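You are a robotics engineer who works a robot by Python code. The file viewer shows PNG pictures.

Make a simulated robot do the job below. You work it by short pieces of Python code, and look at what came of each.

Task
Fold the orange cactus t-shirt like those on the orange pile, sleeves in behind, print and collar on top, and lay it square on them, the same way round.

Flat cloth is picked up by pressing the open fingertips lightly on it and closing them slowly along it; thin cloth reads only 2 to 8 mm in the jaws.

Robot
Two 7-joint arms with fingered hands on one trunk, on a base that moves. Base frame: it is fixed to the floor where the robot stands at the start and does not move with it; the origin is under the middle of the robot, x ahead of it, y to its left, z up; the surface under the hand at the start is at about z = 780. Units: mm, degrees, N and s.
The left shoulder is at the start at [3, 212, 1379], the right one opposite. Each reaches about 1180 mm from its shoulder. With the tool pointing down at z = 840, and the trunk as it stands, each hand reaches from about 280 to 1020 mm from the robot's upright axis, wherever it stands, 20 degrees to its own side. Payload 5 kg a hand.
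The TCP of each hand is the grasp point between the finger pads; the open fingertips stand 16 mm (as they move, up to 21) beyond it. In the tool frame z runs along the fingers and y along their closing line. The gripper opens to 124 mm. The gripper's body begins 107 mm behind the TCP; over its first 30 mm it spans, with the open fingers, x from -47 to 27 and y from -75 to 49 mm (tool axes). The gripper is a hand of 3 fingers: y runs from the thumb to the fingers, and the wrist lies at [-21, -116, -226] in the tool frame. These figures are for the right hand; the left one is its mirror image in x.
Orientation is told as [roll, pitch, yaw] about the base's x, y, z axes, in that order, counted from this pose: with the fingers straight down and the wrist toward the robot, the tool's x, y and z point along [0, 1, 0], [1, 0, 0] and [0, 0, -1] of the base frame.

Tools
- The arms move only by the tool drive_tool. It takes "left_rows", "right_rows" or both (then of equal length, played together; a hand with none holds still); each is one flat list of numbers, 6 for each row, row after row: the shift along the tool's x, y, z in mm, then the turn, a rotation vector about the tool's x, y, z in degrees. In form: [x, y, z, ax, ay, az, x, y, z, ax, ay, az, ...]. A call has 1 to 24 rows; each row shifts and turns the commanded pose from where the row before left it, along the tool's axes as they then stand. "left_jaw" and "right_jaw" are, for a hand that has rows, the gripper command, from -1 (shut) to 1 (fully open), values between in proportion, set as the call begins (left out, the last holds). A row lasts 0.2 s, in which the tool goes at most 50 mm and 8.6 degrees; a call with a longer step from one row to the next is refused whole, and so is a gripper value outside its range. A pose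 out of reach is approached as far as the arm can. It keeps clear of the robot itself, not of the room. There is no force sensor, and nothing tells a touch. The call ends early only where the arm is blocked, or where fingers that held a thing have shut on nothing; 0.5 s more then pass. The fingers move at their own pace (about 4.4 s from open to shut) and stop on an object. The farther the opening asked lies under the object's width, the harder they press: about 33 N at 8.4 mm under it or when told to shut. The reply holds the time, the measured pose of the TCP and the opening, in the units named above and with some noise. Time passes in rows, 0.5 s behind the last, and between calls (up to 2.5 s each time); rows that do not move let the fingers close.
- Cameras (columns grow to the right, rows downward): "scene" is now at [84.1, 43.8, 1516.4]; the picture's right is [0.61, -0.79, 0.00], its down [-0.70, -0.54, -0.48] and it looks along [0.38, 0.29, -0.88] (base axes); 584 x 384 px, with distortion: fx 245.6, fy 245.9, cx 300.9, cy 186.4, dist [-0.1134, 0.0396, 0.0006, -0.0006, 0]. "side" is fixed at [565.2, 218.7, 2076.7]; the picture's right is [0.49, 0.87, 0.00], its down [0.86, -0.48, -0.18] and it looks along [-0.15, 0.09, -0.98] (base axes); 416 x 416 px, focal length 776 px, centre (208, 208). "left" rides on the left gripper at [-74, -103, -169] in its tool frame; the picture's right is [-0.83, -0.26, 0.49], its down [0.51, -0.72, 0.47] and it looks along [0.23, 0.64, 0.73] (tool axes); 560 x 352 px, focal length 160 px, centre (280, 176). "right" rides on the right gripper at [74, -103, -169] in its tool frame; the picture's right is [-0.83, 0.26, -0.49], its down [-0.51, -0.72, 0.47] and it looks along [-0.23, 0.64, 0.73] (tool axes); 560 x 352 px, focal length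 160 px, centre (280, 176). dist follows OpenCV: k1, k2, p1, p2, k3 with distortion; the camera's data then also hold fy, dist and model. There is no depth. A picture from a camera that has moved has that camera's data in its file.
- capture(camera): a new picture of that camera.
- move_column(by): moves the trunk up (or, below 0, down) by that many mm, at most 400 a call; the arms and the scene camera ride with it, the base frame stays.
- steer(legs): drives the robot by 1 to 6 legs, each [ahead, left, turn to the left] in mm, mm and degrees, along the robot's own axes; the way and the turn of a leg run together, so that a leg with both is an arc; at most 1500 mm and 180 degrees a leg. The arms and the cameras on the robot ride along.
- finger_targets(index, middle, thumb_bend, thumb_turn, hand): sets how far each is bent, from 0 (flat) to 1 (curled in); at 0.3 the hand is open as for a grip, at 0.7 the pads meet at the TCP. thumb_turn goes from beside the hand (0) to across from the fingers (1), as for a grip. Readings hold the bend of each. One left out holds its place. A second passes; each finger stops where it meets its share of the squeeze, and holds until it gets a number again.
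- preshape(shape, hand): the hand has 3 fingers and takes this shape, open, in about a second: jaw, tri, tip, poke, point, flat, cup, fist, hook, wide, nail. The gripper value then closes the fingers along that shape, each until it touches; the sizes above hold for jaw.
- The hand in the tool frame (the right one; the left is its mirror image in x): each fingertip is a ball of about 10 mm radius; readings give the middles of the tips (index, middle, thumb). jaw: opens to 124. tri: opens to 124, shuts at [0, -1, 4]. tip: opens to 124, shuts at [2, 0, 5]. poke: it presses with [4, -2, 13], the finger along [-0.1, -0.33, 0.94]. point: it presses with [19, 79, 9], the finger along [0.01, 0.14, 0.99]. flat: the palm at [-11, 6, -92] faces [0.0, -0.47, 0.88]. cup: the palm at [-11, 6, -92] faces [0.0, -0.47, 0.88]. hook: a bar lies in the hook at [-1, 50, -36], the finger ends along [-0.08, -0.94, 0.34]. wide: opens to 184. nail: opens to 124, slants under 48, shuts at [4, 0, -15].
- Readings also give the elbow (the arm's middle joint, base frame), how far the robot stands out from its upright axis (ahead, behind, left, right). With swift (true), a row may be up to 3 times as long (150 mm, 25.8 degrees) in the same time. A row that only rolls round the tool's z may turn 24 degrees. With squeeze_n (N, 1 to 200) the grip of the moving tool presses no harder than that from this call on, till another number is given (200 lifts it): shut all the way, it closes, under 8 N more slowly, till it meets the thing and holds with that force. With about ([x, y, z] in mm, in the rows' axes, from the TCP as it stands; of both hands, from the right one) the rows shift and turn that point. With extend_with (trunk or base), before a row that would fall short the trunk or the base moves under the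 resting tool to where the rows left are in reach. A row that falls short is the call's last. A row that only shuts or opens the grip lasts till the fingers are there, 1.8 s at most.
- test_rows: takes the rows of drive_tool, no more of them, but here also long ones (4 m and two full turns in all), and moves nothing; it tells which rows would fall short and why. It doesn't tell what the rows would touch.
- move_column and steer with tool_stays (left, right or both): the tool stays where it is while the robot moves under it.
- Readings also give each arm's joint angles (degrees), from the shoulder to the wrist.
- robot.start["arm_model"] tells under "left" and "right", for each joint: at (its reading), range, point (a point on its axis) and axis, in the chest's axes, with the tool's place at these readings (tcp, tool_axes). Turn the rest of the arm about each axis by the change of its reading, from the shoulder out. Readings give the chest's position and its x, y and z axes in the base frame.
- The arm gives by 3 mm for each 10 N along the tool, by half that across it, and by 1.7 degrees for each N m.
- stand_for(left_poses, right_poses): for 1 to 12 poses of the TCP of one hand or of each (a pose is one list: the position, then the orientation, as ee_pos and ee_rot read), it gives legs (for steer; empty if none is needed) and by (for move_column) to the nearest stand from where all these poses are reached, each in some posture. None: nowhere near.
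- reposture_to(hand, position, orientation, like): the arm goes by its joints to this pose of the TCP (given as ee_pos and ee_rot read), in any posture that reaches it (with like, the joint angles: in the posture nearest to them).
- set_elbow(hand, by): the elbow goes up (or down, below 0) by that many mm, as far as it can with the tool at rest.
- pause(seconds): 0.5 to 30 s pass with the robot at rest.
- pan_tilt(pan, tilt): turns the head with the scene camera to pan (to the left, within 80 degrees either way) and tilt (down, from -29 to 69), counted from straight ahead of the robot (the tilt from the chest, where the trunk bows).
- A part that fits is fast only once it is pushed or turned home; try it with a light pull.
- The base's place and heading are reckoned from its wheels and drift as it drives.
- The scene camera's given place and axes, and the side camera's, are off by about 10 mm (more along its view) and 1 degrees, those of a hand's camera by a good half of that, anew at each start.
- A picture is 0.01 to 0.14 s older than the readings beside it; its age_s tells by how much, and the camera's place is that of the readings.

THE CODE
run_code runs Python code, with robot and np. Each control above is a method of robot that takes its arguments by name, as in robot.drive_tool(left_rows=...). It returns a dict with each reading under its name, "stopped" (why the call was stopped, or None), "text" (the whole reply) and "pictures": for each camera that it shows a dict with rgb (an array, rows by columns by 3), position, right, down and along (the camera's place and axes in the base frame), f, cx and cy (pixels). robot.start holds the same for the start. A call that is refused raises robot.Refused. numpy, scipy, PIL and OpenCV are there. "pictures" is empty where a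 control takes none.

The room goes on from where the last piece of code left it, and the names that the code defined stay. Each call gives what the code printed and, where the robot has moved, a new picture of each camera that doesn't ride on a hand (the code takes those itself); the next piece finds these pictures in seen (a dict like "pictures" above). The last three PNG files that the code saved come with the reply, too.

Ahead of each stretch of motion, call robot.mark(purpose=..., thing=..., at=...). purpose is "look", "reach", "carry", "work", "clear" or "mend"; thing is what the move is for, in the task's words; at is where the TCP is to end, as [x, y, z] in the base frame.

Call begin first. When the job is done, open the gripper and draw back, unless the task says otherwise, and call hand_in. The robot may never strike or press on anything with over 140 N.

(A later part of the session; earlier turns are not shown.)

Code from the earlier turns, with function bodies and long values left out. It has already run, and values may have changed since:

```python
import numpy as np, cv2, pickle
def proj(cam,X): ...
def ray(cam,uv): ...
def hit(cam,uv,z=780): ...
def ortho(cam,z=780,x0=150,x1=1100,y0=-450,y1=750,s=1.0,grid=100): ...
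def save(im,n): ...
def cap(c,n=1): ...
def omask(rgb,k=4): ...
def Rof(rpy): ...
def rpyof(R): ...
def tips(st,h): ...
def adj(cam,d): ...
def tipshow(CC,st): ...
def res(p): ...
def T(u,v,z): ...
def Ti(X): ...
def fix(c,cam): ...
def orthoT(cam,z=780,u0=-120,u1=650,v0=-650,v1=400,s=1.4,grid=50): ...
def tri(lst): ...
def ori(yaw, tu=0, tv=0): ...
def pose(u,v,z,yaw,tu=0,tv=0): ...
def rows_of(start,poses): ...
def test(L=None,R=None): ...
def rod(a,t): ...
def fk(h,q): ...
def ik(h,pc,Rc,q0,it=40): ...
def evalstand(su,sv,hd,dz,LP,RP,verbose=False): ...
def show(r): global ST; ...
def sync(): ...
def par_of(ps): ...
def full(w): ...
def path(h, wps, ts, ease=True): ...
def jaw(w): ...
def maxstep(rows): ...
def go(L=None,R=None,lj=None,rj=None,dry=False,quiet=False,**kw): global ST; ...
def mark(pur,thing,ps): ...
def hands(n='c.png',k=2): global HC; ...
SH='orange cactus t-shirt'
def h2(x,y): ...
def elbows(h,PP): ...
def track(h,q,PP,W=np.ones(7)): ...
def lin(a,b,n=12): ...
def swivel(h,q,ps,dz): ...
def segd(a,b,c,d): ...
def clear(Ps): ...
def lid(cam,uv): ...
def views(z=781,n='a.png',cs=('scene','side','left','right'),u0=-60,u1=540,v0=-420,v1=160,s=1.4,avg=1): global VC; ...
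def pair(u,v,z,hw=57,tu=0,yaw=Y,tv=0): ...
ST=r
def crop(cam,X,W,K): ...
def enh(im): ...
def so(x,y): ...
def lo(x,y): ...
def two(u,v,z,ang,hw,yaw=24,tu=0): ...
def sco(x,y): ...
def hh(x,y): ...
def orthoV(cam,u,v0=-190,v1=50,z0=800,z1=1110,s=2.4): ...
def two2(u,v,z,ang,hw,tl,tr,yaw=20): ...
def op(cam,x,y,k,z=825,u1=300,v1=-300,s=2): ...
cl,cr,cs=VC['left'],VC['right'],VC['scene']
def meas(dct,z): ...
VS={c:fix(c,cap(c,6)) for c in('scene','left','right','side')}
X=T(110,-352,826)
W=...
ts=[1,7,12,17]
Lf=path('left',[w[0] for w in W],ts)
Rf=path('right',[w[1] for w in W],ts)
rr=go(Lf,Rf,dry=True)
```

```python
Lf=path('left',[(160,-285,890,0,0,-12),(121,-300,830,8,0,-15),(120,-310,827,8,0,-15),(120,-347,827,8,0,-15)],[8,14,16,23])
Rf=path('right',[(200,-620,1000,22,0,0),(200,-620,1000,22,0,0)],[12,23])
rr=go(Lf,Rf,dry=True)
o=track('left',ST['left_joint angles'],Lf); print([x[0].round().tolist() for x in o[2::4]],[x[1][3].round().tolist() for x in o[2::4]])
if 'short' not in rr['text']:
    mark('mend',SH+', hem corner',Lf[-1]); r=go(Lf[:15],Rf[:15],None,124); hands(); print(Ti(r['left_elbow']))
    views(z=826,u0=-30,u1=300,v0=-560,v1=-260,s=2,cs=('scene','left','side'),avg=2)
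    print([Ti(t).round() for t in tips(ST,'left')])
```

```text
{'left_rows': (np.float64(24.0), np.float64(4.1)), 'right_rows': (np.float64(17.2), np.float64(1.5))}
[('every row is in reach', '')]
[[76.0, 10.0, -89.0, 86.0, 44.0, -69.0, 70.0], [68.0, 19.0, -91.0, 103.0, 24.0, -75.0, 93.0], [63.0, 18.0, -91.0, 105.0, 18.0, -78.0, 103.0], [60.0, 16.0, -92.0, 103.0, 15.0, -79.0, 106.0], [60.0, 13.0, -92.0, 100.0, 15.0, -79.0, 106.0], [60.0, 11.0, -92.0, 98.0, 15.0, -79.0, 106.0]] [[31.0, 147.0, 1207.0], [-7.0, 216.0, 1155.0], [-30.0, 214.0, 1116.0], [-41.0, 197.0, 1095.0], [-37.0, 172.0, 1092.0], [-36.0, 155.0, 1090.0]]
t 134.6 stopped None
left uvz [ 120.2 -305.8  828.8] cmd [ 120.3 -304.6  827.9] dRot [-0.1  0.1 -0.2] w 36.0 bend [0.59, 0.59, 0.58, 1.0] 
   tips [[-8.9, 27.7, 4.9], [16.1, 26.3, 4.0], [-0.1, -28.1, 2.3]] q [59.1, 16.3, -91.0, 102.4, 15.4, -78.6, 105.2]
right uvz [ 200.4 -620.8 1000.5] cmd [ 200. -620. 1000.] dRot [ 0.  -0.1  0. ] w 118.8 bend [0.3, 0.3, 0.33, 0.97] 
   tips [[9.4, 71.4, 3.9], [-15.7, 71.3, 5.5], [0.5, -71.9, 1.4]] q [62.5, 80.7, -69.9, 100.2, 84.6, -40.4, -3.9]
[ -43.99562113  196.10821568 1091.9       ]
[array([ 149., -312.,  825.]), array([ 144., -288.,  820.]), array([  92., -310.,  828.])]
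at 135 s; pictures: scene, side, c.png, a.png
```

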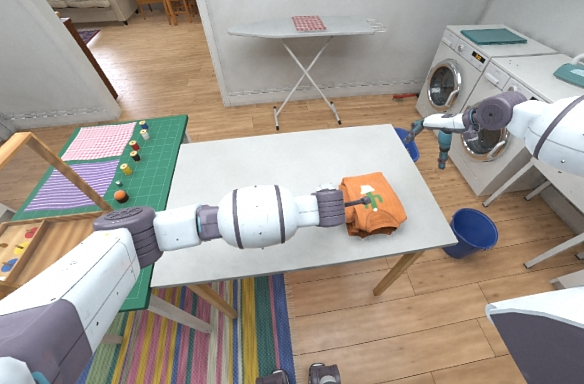

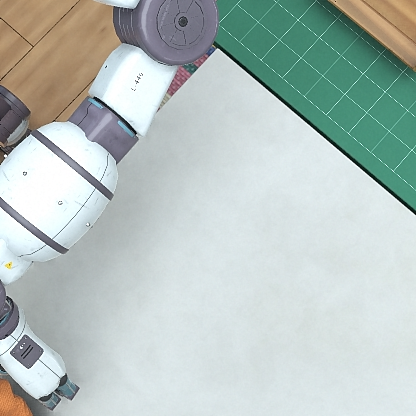

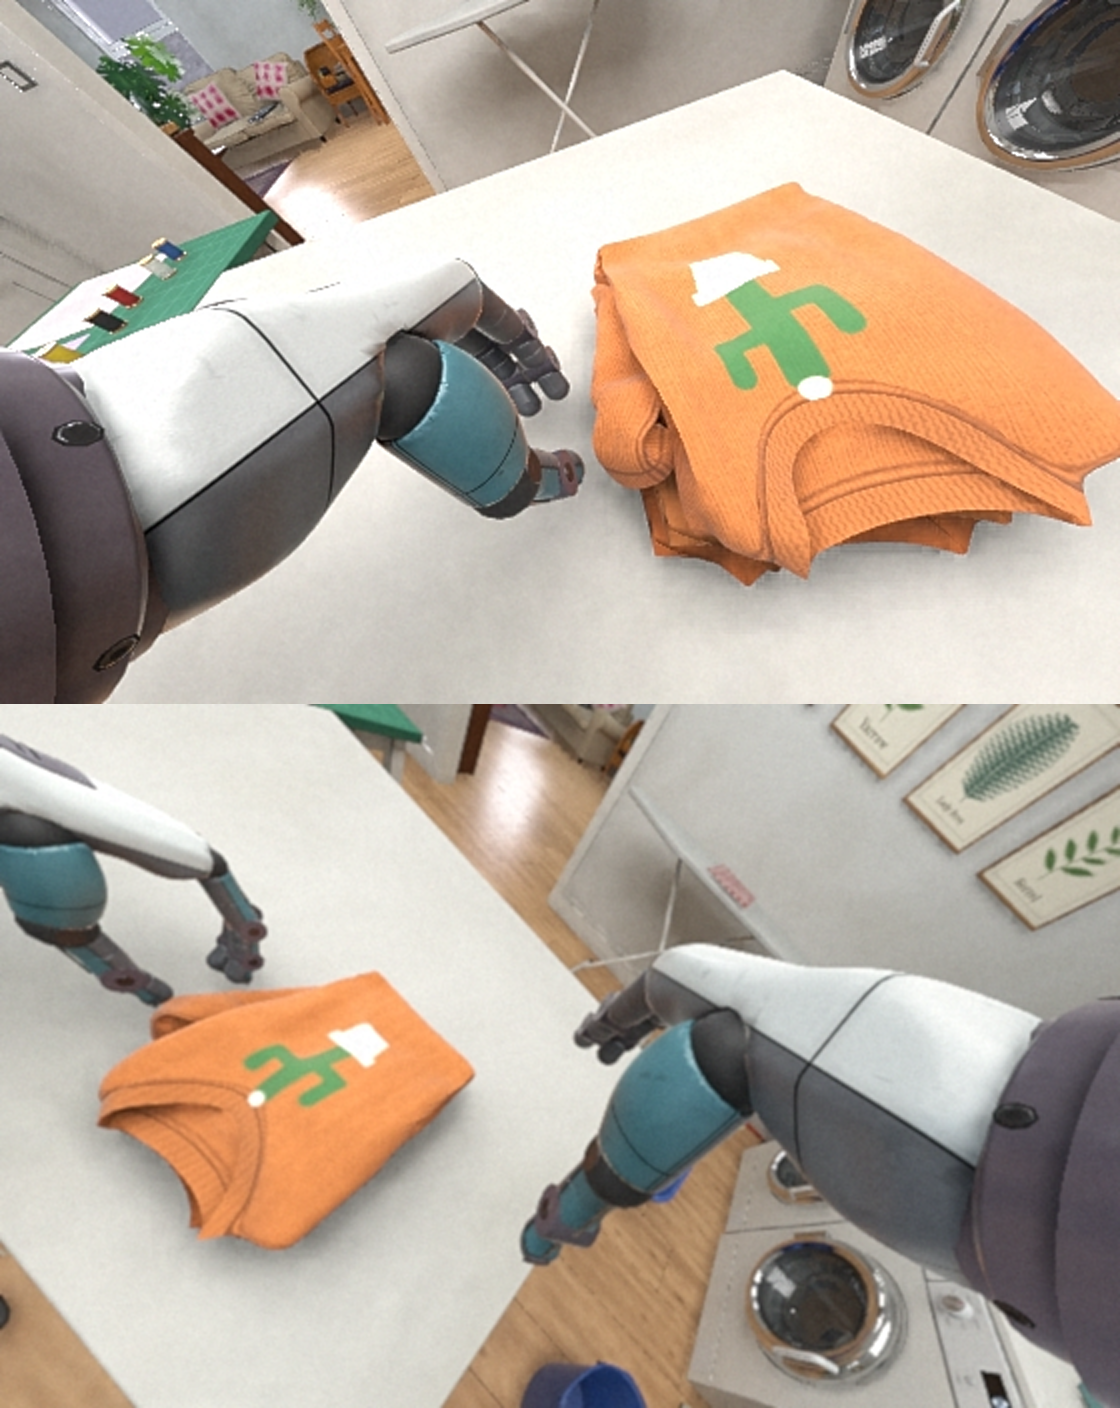

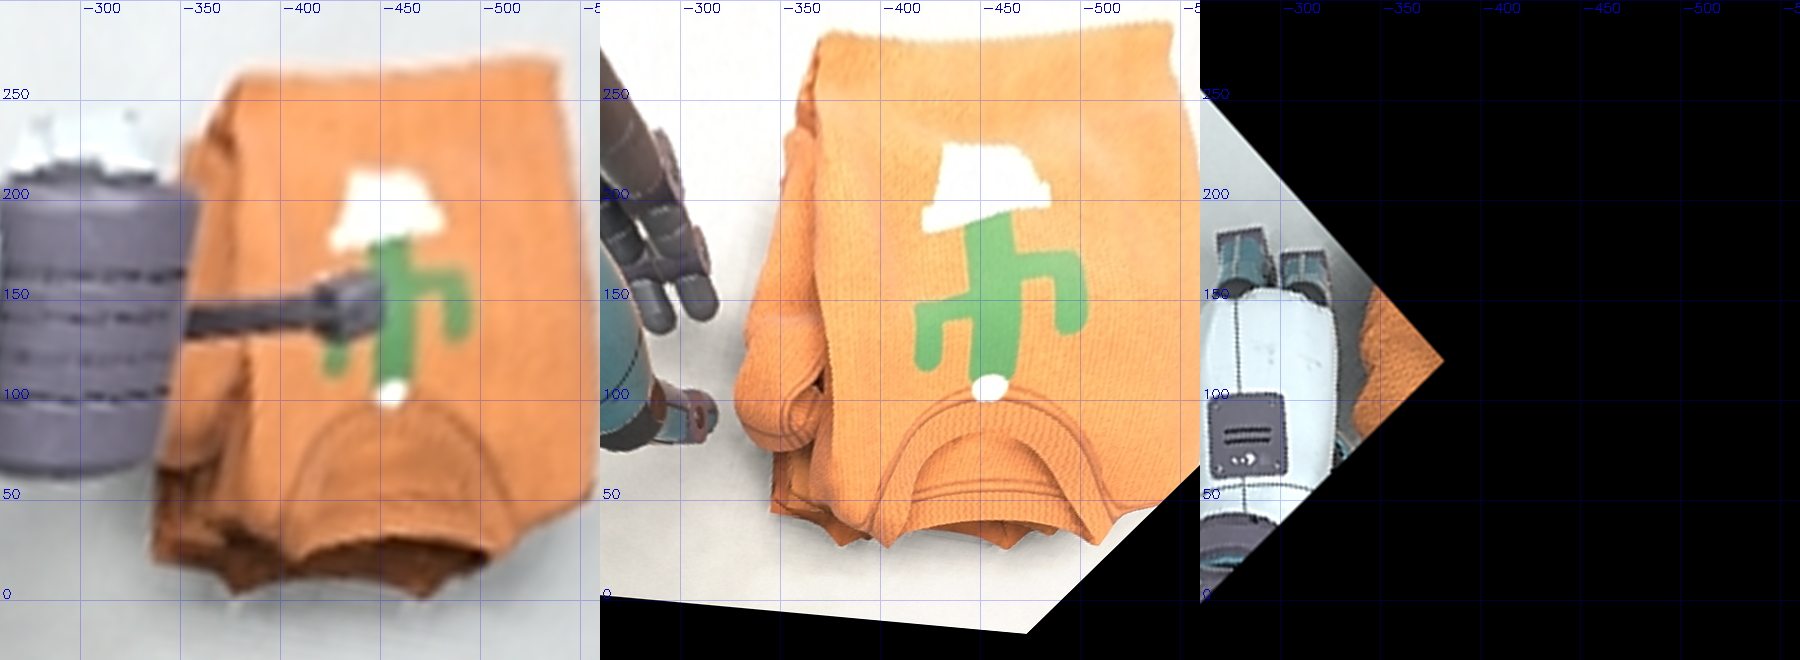

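```python
Lf=path('left',[(121,-345,826,8,0,-15)],[8])
mark('mend',SH+', hem corner',Lf[-1]); r=go(Lf,None); hands()
views(z=835,u0=-30,u1=300,v0=-580,v1=-280,s=2,cs=('scene','left','right'),avg=2)
```

```text
t 137.1 stopped None
left uvz [ 121.6 -345.7  826.8] cmd [ 121. -345.  826.] dRot [-0.1  0.1 -0.1] w 28.8 bend [0.61, 0.61, 0.61, 1.0] 
   tips [[-8.9, 24.0, 4.3], [16.0, 23.4, 4.0], [0.4, -23.4, 3.0]] q [59.0, 11.5, -90.9, 98.2, 15.3, -79.3, 105.3]
right uvz [ 200.3 -620.5 1000.5] cmd [ 200. -620. 1000.] dRot [ 0.  -0.1  0. ] w 118.8 bend [0.3, 0.3, 0.33, 0.97] 
   tips [[9.4, 71.4, 3.9], [-15.7, 71.3, 5.5], [0.5, -71.9, 1.4]] q [62.5, 80.7, -69.9, 100.3, 84.6, -40.4, -3.9]
at 137 s; pictures: scene, side, c.png, a.png
```

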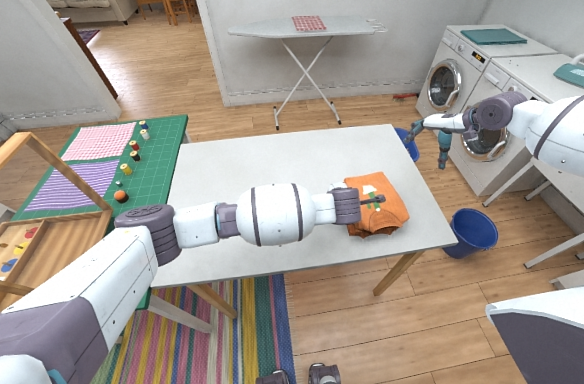

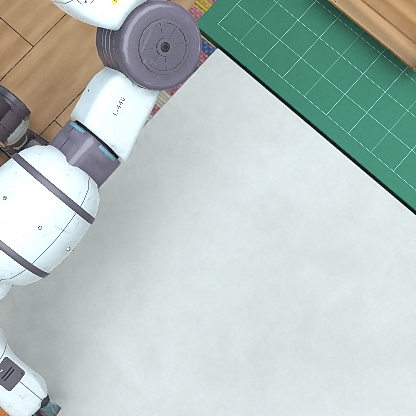

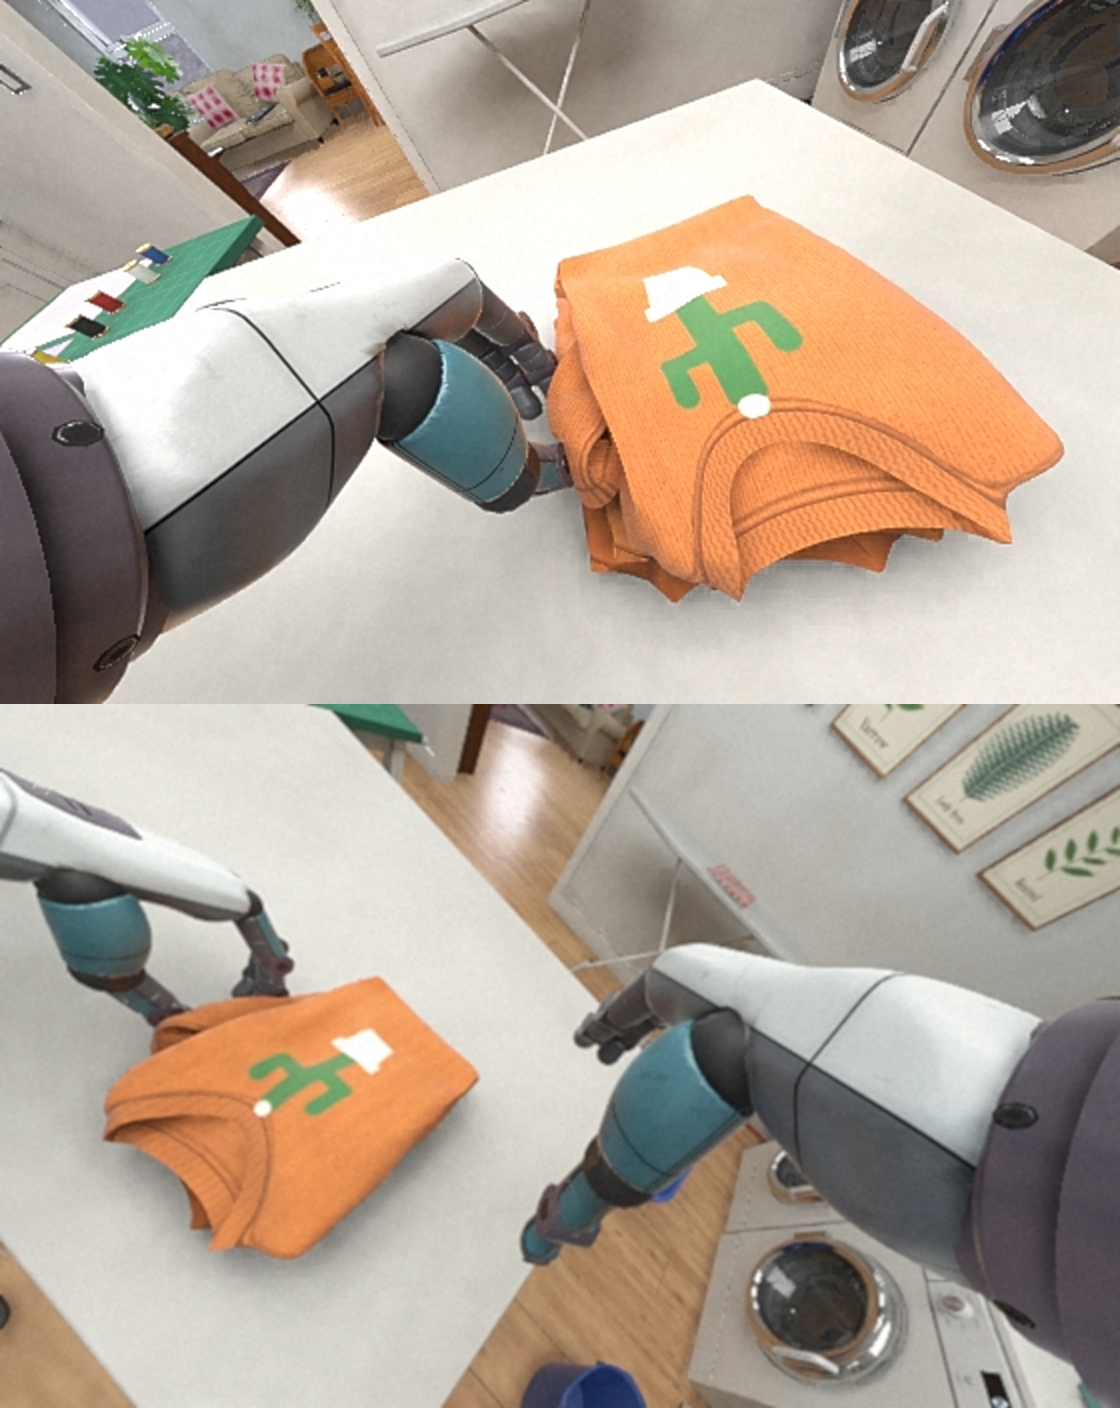

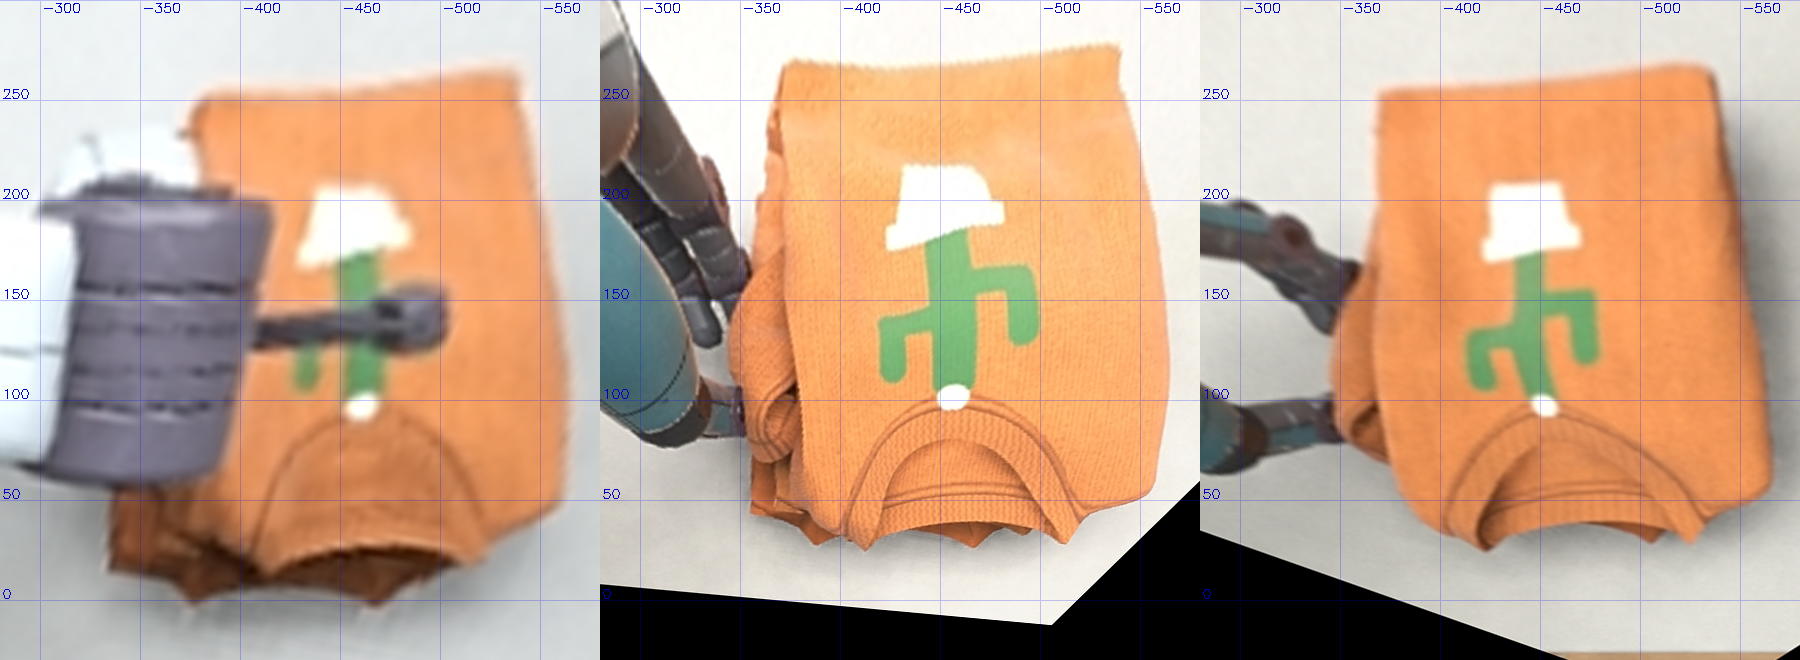

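```python
cl,cr,cs=VC['left'],VC['right'],VC['scene']
def op(cam,x,y,k,z=835,u1=300,v1=-280,s=2): return proj(cam,T(u1-y/s,v1-(x-600*k)/s,z))-.5
meas({'dot':((361,407),(953,397),(1545,405)),'potL':((298,267),(888,250),(1486,262)),'potR':((411,247),(1004,223),(1581,247)),'colL':((268,572),(865,550),(1484,549)),'colR':((478,562),(1068,544),(1692,542)),'shR':((561,503),(1152,490),(1770,488)),'farL':((203,95),(788,61),(1380,92)),'farR':((517,70),(1118,46),(1708,66))},835)
VS={c:fix(c,cap(c,6)) for c in('right',)}
im=crop(VS['right'],T(130,-520,825),95,6)
c0=proj(VS['right'],T(130,-520,825))
for (a_,b_,col) in (((55,-542,808),(240,-531,808),(0,0,255)),((55,-542,783),(240,-531,783),(0,160,0)),((55,-558,835),(260,-532,835),(255,0,0))):
    for s in np.linspace(0,1,12):
        uv=(proj(VS['right'],T(*(np.array(a_)+(np.array(b_)-np.array(a_))*s)))-c0)*6+570; cv2.circle(im,tuple(int(x) for x in uv),2,col,-1)
save(im,'a.png')
```

```text
dot [  97. -456.  841.] [[-0.9, -0.8], [2.9, 2.0], [-0.0, 0.6]]
potL [ 167. -425.  841.] [[-0.7, -0.9], [2.7, 1.6], [-0.6, -0.1]]
potR [ 171. -476.  850.] [[-1.0, -1.0], [3.4, 1.8], [-0.5, 0.2]]
colL [  23. -416.  822.] [[-1.1, -0.5], [3.2, 1.9], [-0.4, 1.0]]
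colR [  27. -525.  822.] [[-0.6, -0.2], [2.3, 1.0], [0.0, 1.0]]
shR [  55. -565.  825.] [[-0.5, -0.3], [1.4, 1.2], [0.1, 0.8]]
farL [ 246. -377.  848.] [[-0.2, -0.9], [1.7, 1.7], [-0.8, -0.6]]
farR [ 263. -534.  842.] [[-0.4, -0.7], [2.1, 1.2], [-0.3, -0.3]]
at 137 s; pictures: a.png
```

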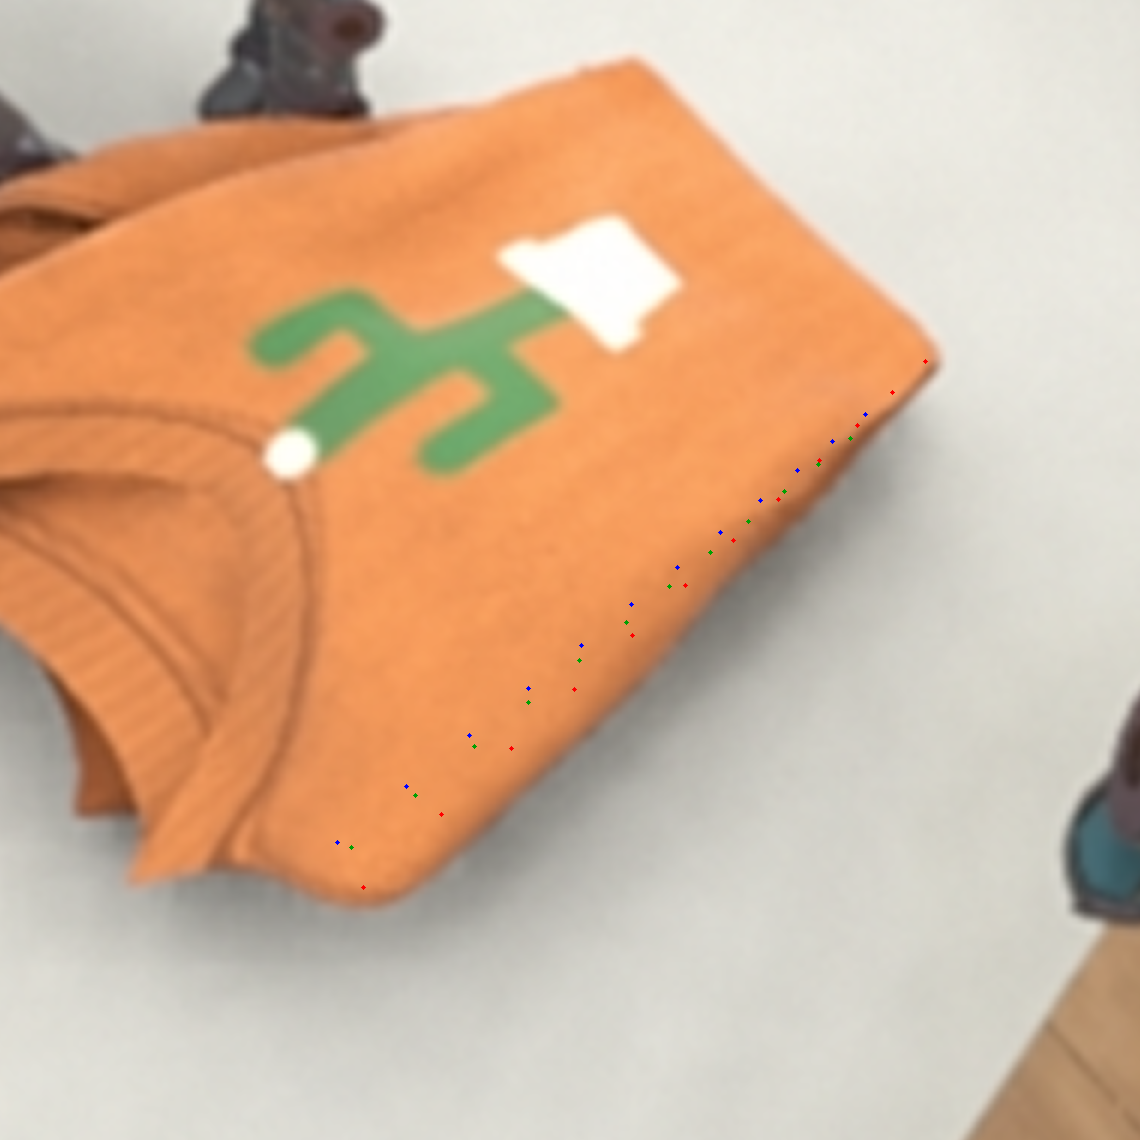

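```python
Rf=path('right',[(115,-612,880,2,0,11),(108,-600,830,-3,0,15),(108,-590,826,-3,0,15),(108,-557,826,-3,0,15)],[9,14,16,24])
rr=go(None,Rf,dry=True)
if 'short' not in rr['text']:
    mark('mend',SH+', right edge',Rf[-1]); r=go(None,Rf[:16],None,46,quiet=True); print(r['right_grip_width'],[Ti(t).round() for t in tips(ST,'right')])
    Rf=path('right',[(108,-558,826,-3,0,15)],[8])
    r=go(None,Rf); hands(); print([Ti(t).round() for t in tips(ST,'right')])
    views(z=835,u0=-30,u1=300,v0=-580,v1=-280,s=2,cs=('scene','left','right'),avg=2)
```

```text
{'right_rows': (np.float64(22.2), np.float64(3.4))}
[('every row is in reach', '')]
46.0 [array([ 142., -583.,  823.]), array([ 140., -606.,  817.]), array([  75., -588.,  823.])]
t 142.8 stopped None
left uvz [ 122.1 -345.   826.7] cmd [ 121. -345.  826.] dRot [0.  0.1 0. ] w 29.2 bend [0.61, 0.61, 0.61, 1.0] 
   tips [[-7.4, 24.0, 4.3], [16.0, 23.4, 4.0], [0.4, -25.1, 3.3]] q [58.9, 11.5, -90.9, 98.1, 15.3, -79.3, 105.3]
right uvz [ 108.3 -560.4  826.9] cmd [ 108. -558.  826.] dRot [-0.4  0.  -0.2] w 46.4 bend [0.55, 0.55, 0.55, 1.0] 
   tips [[7.9, 31.9, 4.9], [-15.7, 32.9, 5.1], [-1.7, -34.2, 4.7]] q [44.7, 80.1, -76.1, 106.3, 41.9, -21.8, 61.7]
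[array([ 141., -553.,  824.]), array([ 140., -576.,  818.]), array([  74., -559.,  822.])]
at 143 s; pictures: scene, side, c.png, a.png
```

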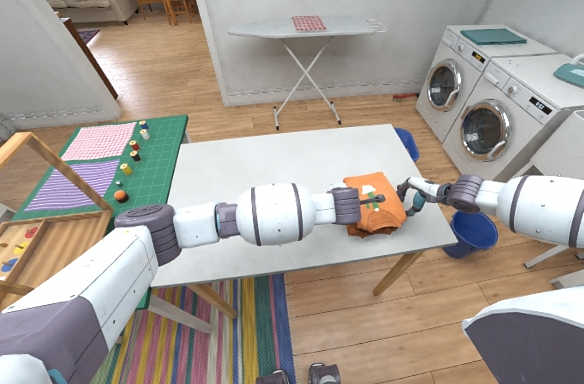

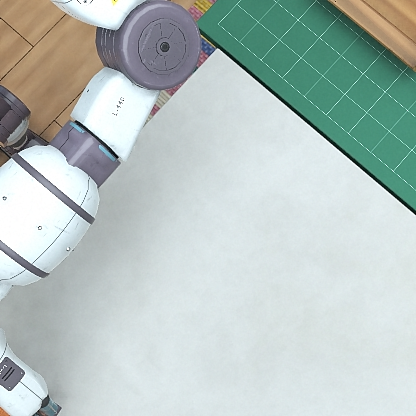

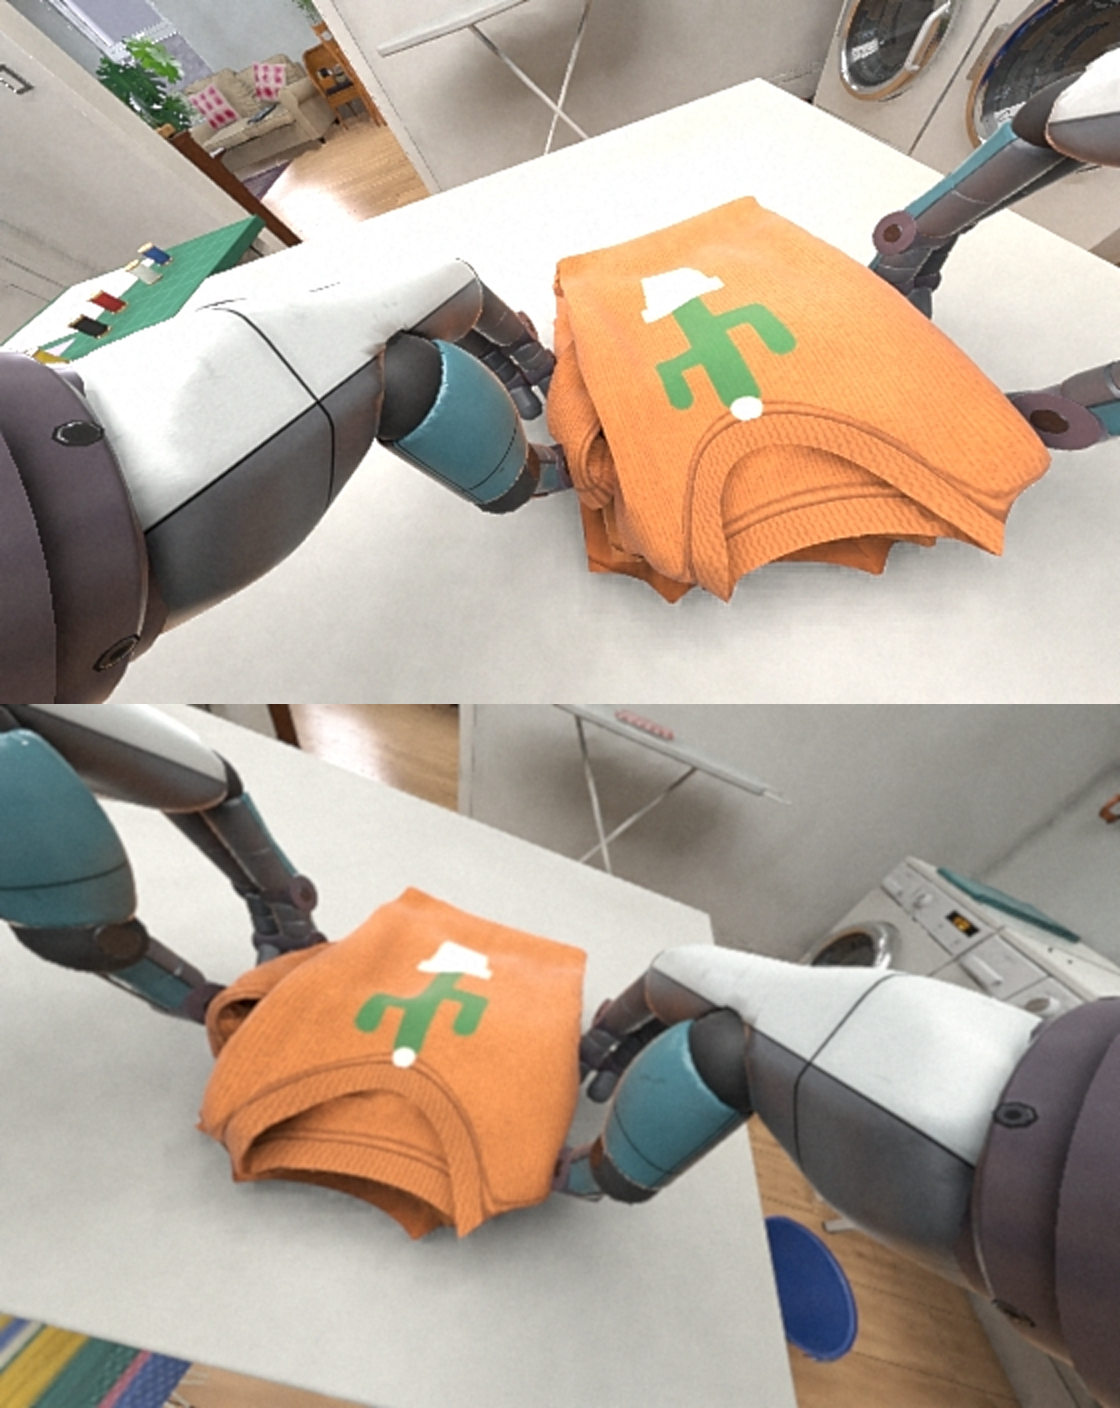

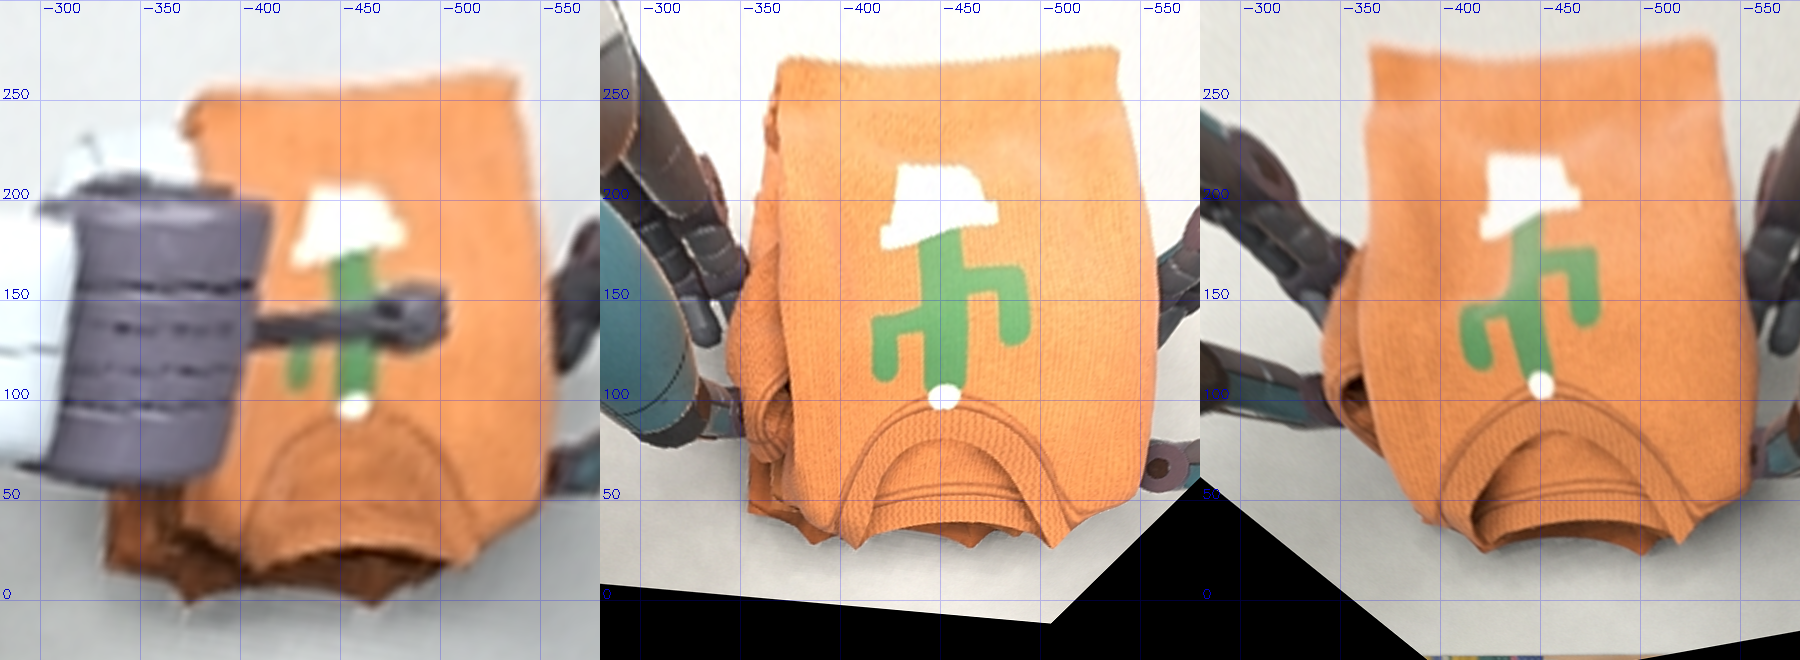

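```python
Rf=path('right',[(107,-571,829,-3,0,15),(105,-571,838,-3,0,15),(105,-550,838,-3,0,15)],[3,6,13])
mark('mend',SH+', right edge',Rf[-1]); r=go(None,Rf); hands(); print([Ti(t).round() for t in tips(ST,'right')])
views(z=835,u0=-30,u1=300,v0=-580,v1=-280,s=2,cs=('scene','left','right'),avg=2)
```

```text
t 145.9 stopped None
left uvz [ 121.8 -345.9  826.7] cmd [ 121. -345.  826.] dRot [-0.1  0.1 -0.1] w 29.2 bend [0.61, 0.61, 0.61, 1.0] 
   tips [[-7.4, 24.0, 4.3], [16.0, 23.4, 4.0], [0.4, -25.1, 3.3]] q [58.9, 11.4, -90.9, 98.1, 15.3, -79.2, 105.3]
right uvz [ 105.5 -550.9  839. ] cmd [ 105. -550.  838.] dRot [-0.2  0.  -0.1] w 46.0 bend [0.55, 0.55, 0.55, 1.0] 
   tips [[8.3, 32.4, 5.3], [-15.7, 32.9, 5.1], [-0.3, -33.3, 3.8]] q [44.5, 80.7, -75.2, 108.4, 41.4, -23.0, 62.6]
[array([ 138., -543.,  836.]), array([ 138., -566.,  830.]), array([  72., -549.,  836.])]
at 146 s; pictures: scene, side, c.png, a.png
```

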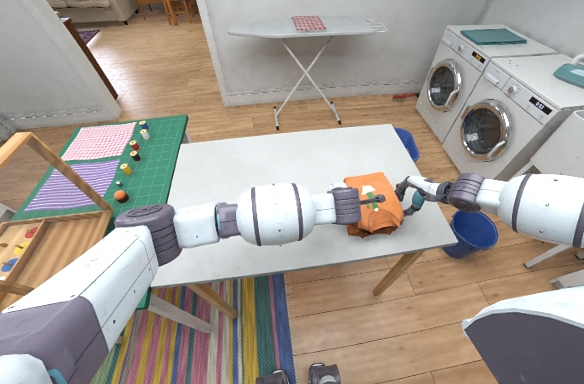

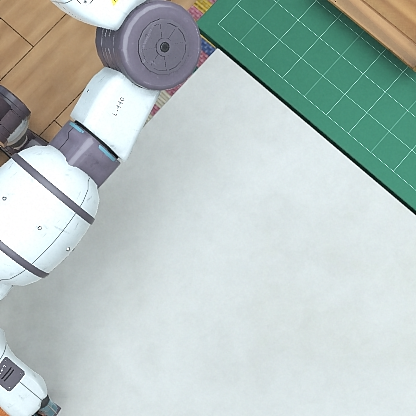

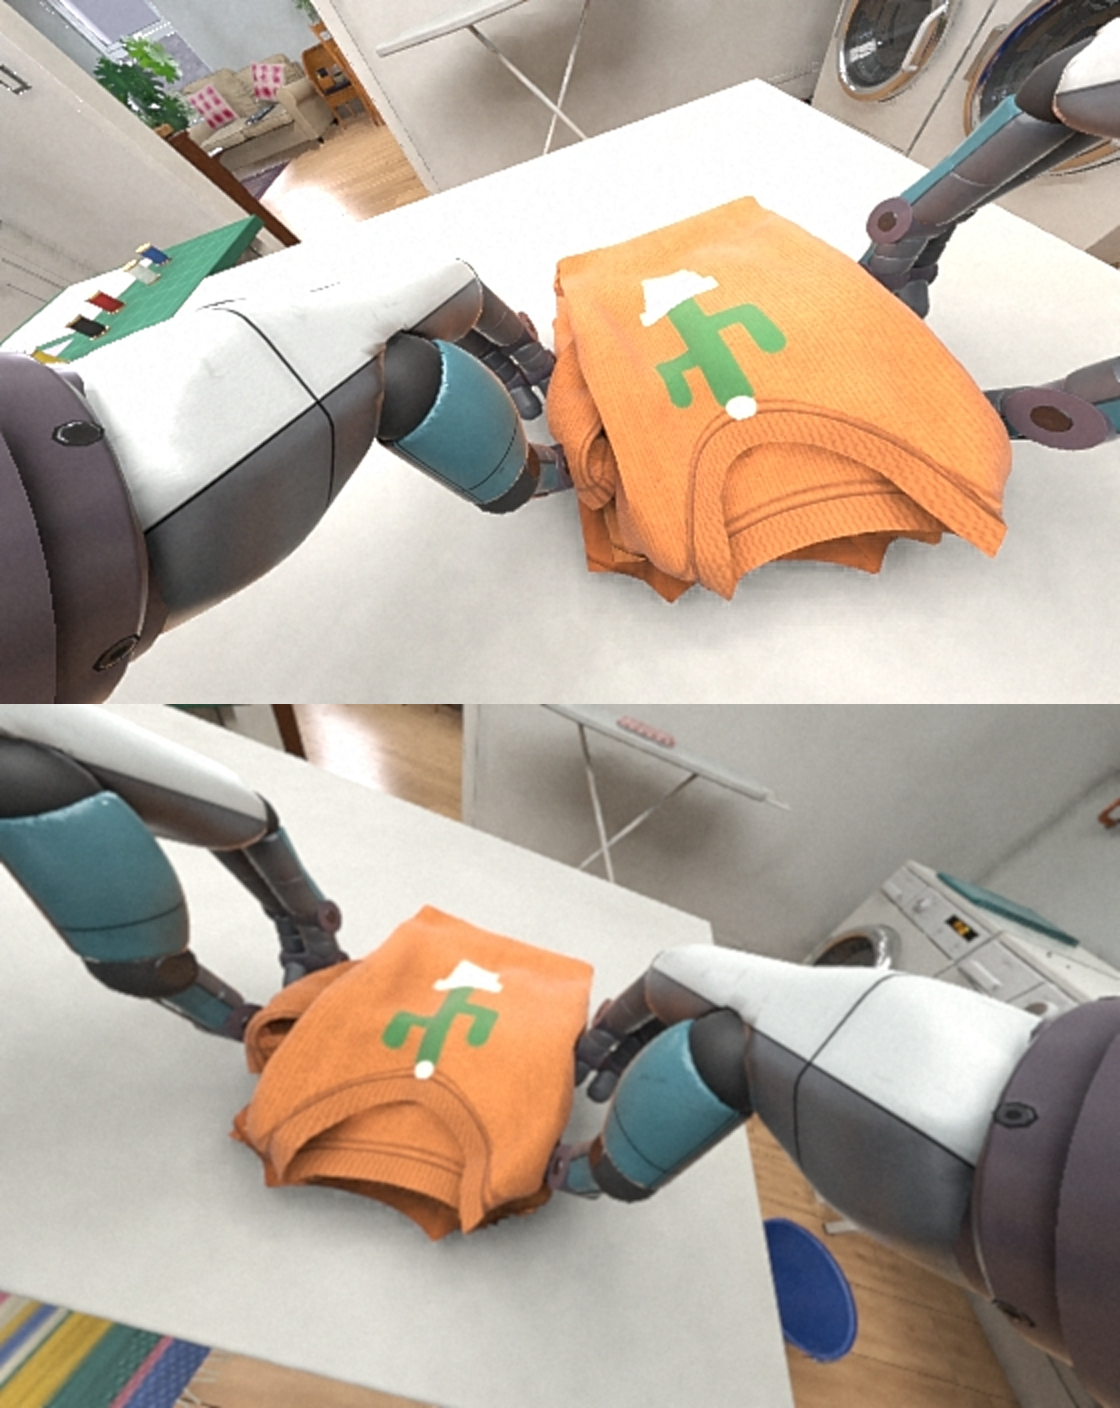

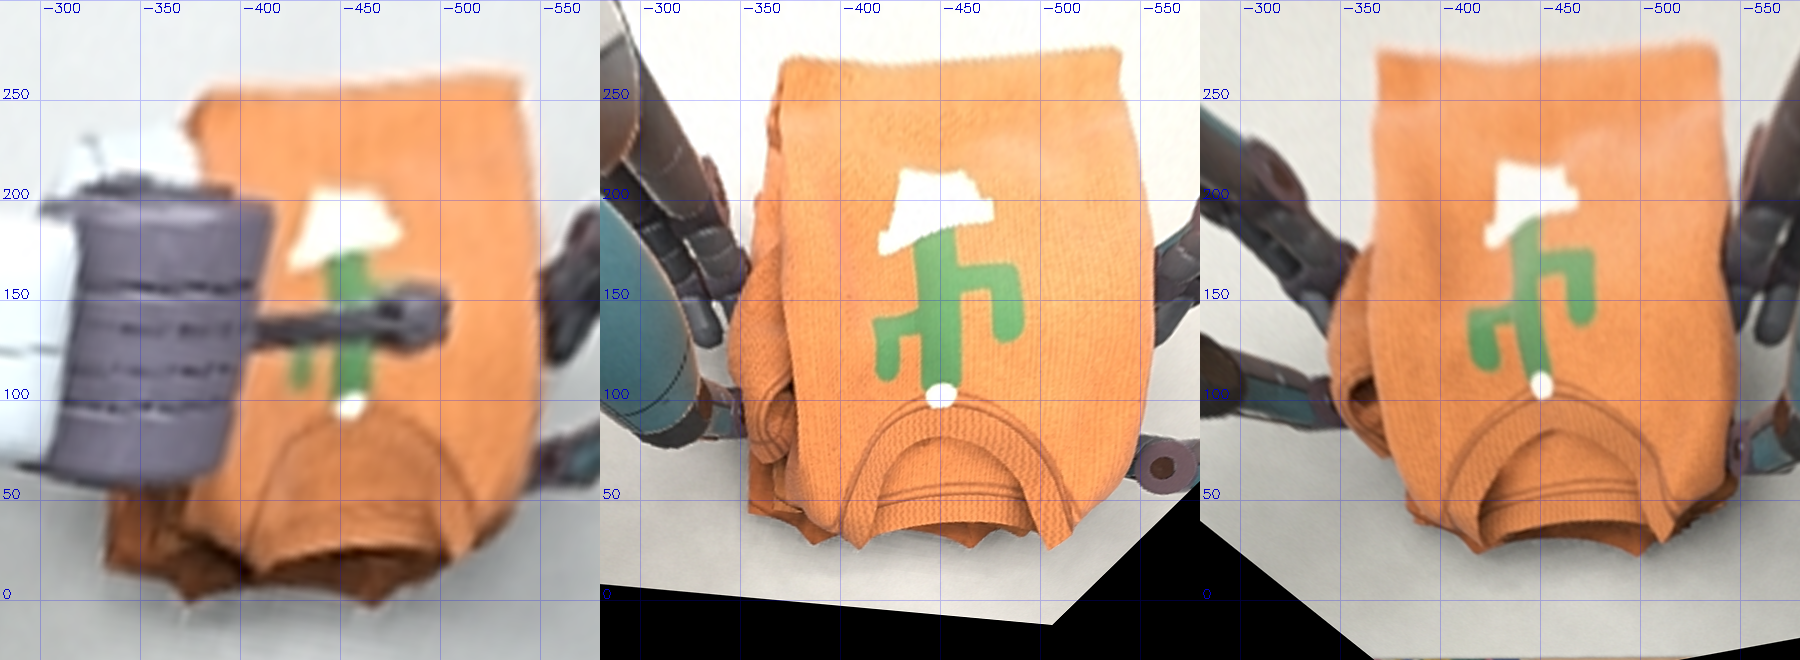

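```python
Lf=path('left',[(121,-312,828,8,0,-15),(130,-255,880,2,0,-10),(150,-170,980,-15,0,-3)],[5,10,17])
Rf=path('right',[(105,-590,839,-3,0,15),(115,-625,890,4,0,10),(150,-650,990,18,0,2)],[5,10,17])
rr=go(Lf,Rf,dry=True)
o=track('left',ST['left_joint angles'],Lf); print([x[0].round().tolist() for x in o[2::4]],[x[1][3].round().tolist() for x in o[2::4]],[round(clear(x[1])) for x in o[::2]])
mark('clear',SH,Rf[-1]); r=go(Lf[:10],Rf[:10]); print(Ti(r['left_elbow'])); hands()
views(z=835,u0=-30,u1=300,v0=-580,v1=-280,s=2,cs=('scene','left','right'),avg=2)
save(crop(fix('scene',cap('scene',5)),T(130,-450,830),50,10),'b.png')
```

```text
{'left_rows': (np.float64(25.2), np.float64(3.5)), 'right_rows': (np.float64(20.7), np.float64(3.1))}
[('every row is in reach', '')]
[[59.0, 13.0, -91.0, 100.0, 15.0, -79.0, 105.0], [60.0, 18.0, -91.0, 104.0, 16.0, -80.0, 103.0], [66.0, 23.0, -91.0, 111.0, 22.0, -81.0, 95.0], [74.0, 32.0, -90.0, 118.0, 31.0, -76.0, 81.0]] [[-41.0, 172.0, 1087.0], [-40.0, 208.0, 1101.0], [-25.0, 254.0, 1146.0], [-21.0, 317.0, 1214.0]] [289, 277, 260, 239, 213, 185, 150, 128, 123]
t 148.4 stopped None
left uvz [ 130.7 -255.9  880.7] cmd [ 130. -255.  880.] dRot [ 0.1 -0.1 -0.1] w 34.0 bend [0.59, 0.59, 0.6, 1.0] 
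   tips [[-9.7, 27.2, 5.5], [16.3, 25.7, 3.8], [0.1, -26.9, 3.5]] q [65.2, 21.7, -91.5, 109.4, 20.3, -80.5, 98.0]
right uvz [ 114.5 -625.6  890.6] cmd [ 115. -625.  890.] dRot [ 0.2 -0.1  0.1] w 46.4 bend [0.55, 0.55, 0.55, 1.0] 
   tips [[8.3, 32.4, 5.3], [-15.7, 32.9, 5.1], [0.2, -33.3, 4.2]] q [51.0, 86.3, -76.7, 105.0, 69.5, -20.9, 27.8]
[ -26.41420393  239.58388439 1137.1       ]
at 148 s; pictures: scene, side, c.png, a.png, b.png
```

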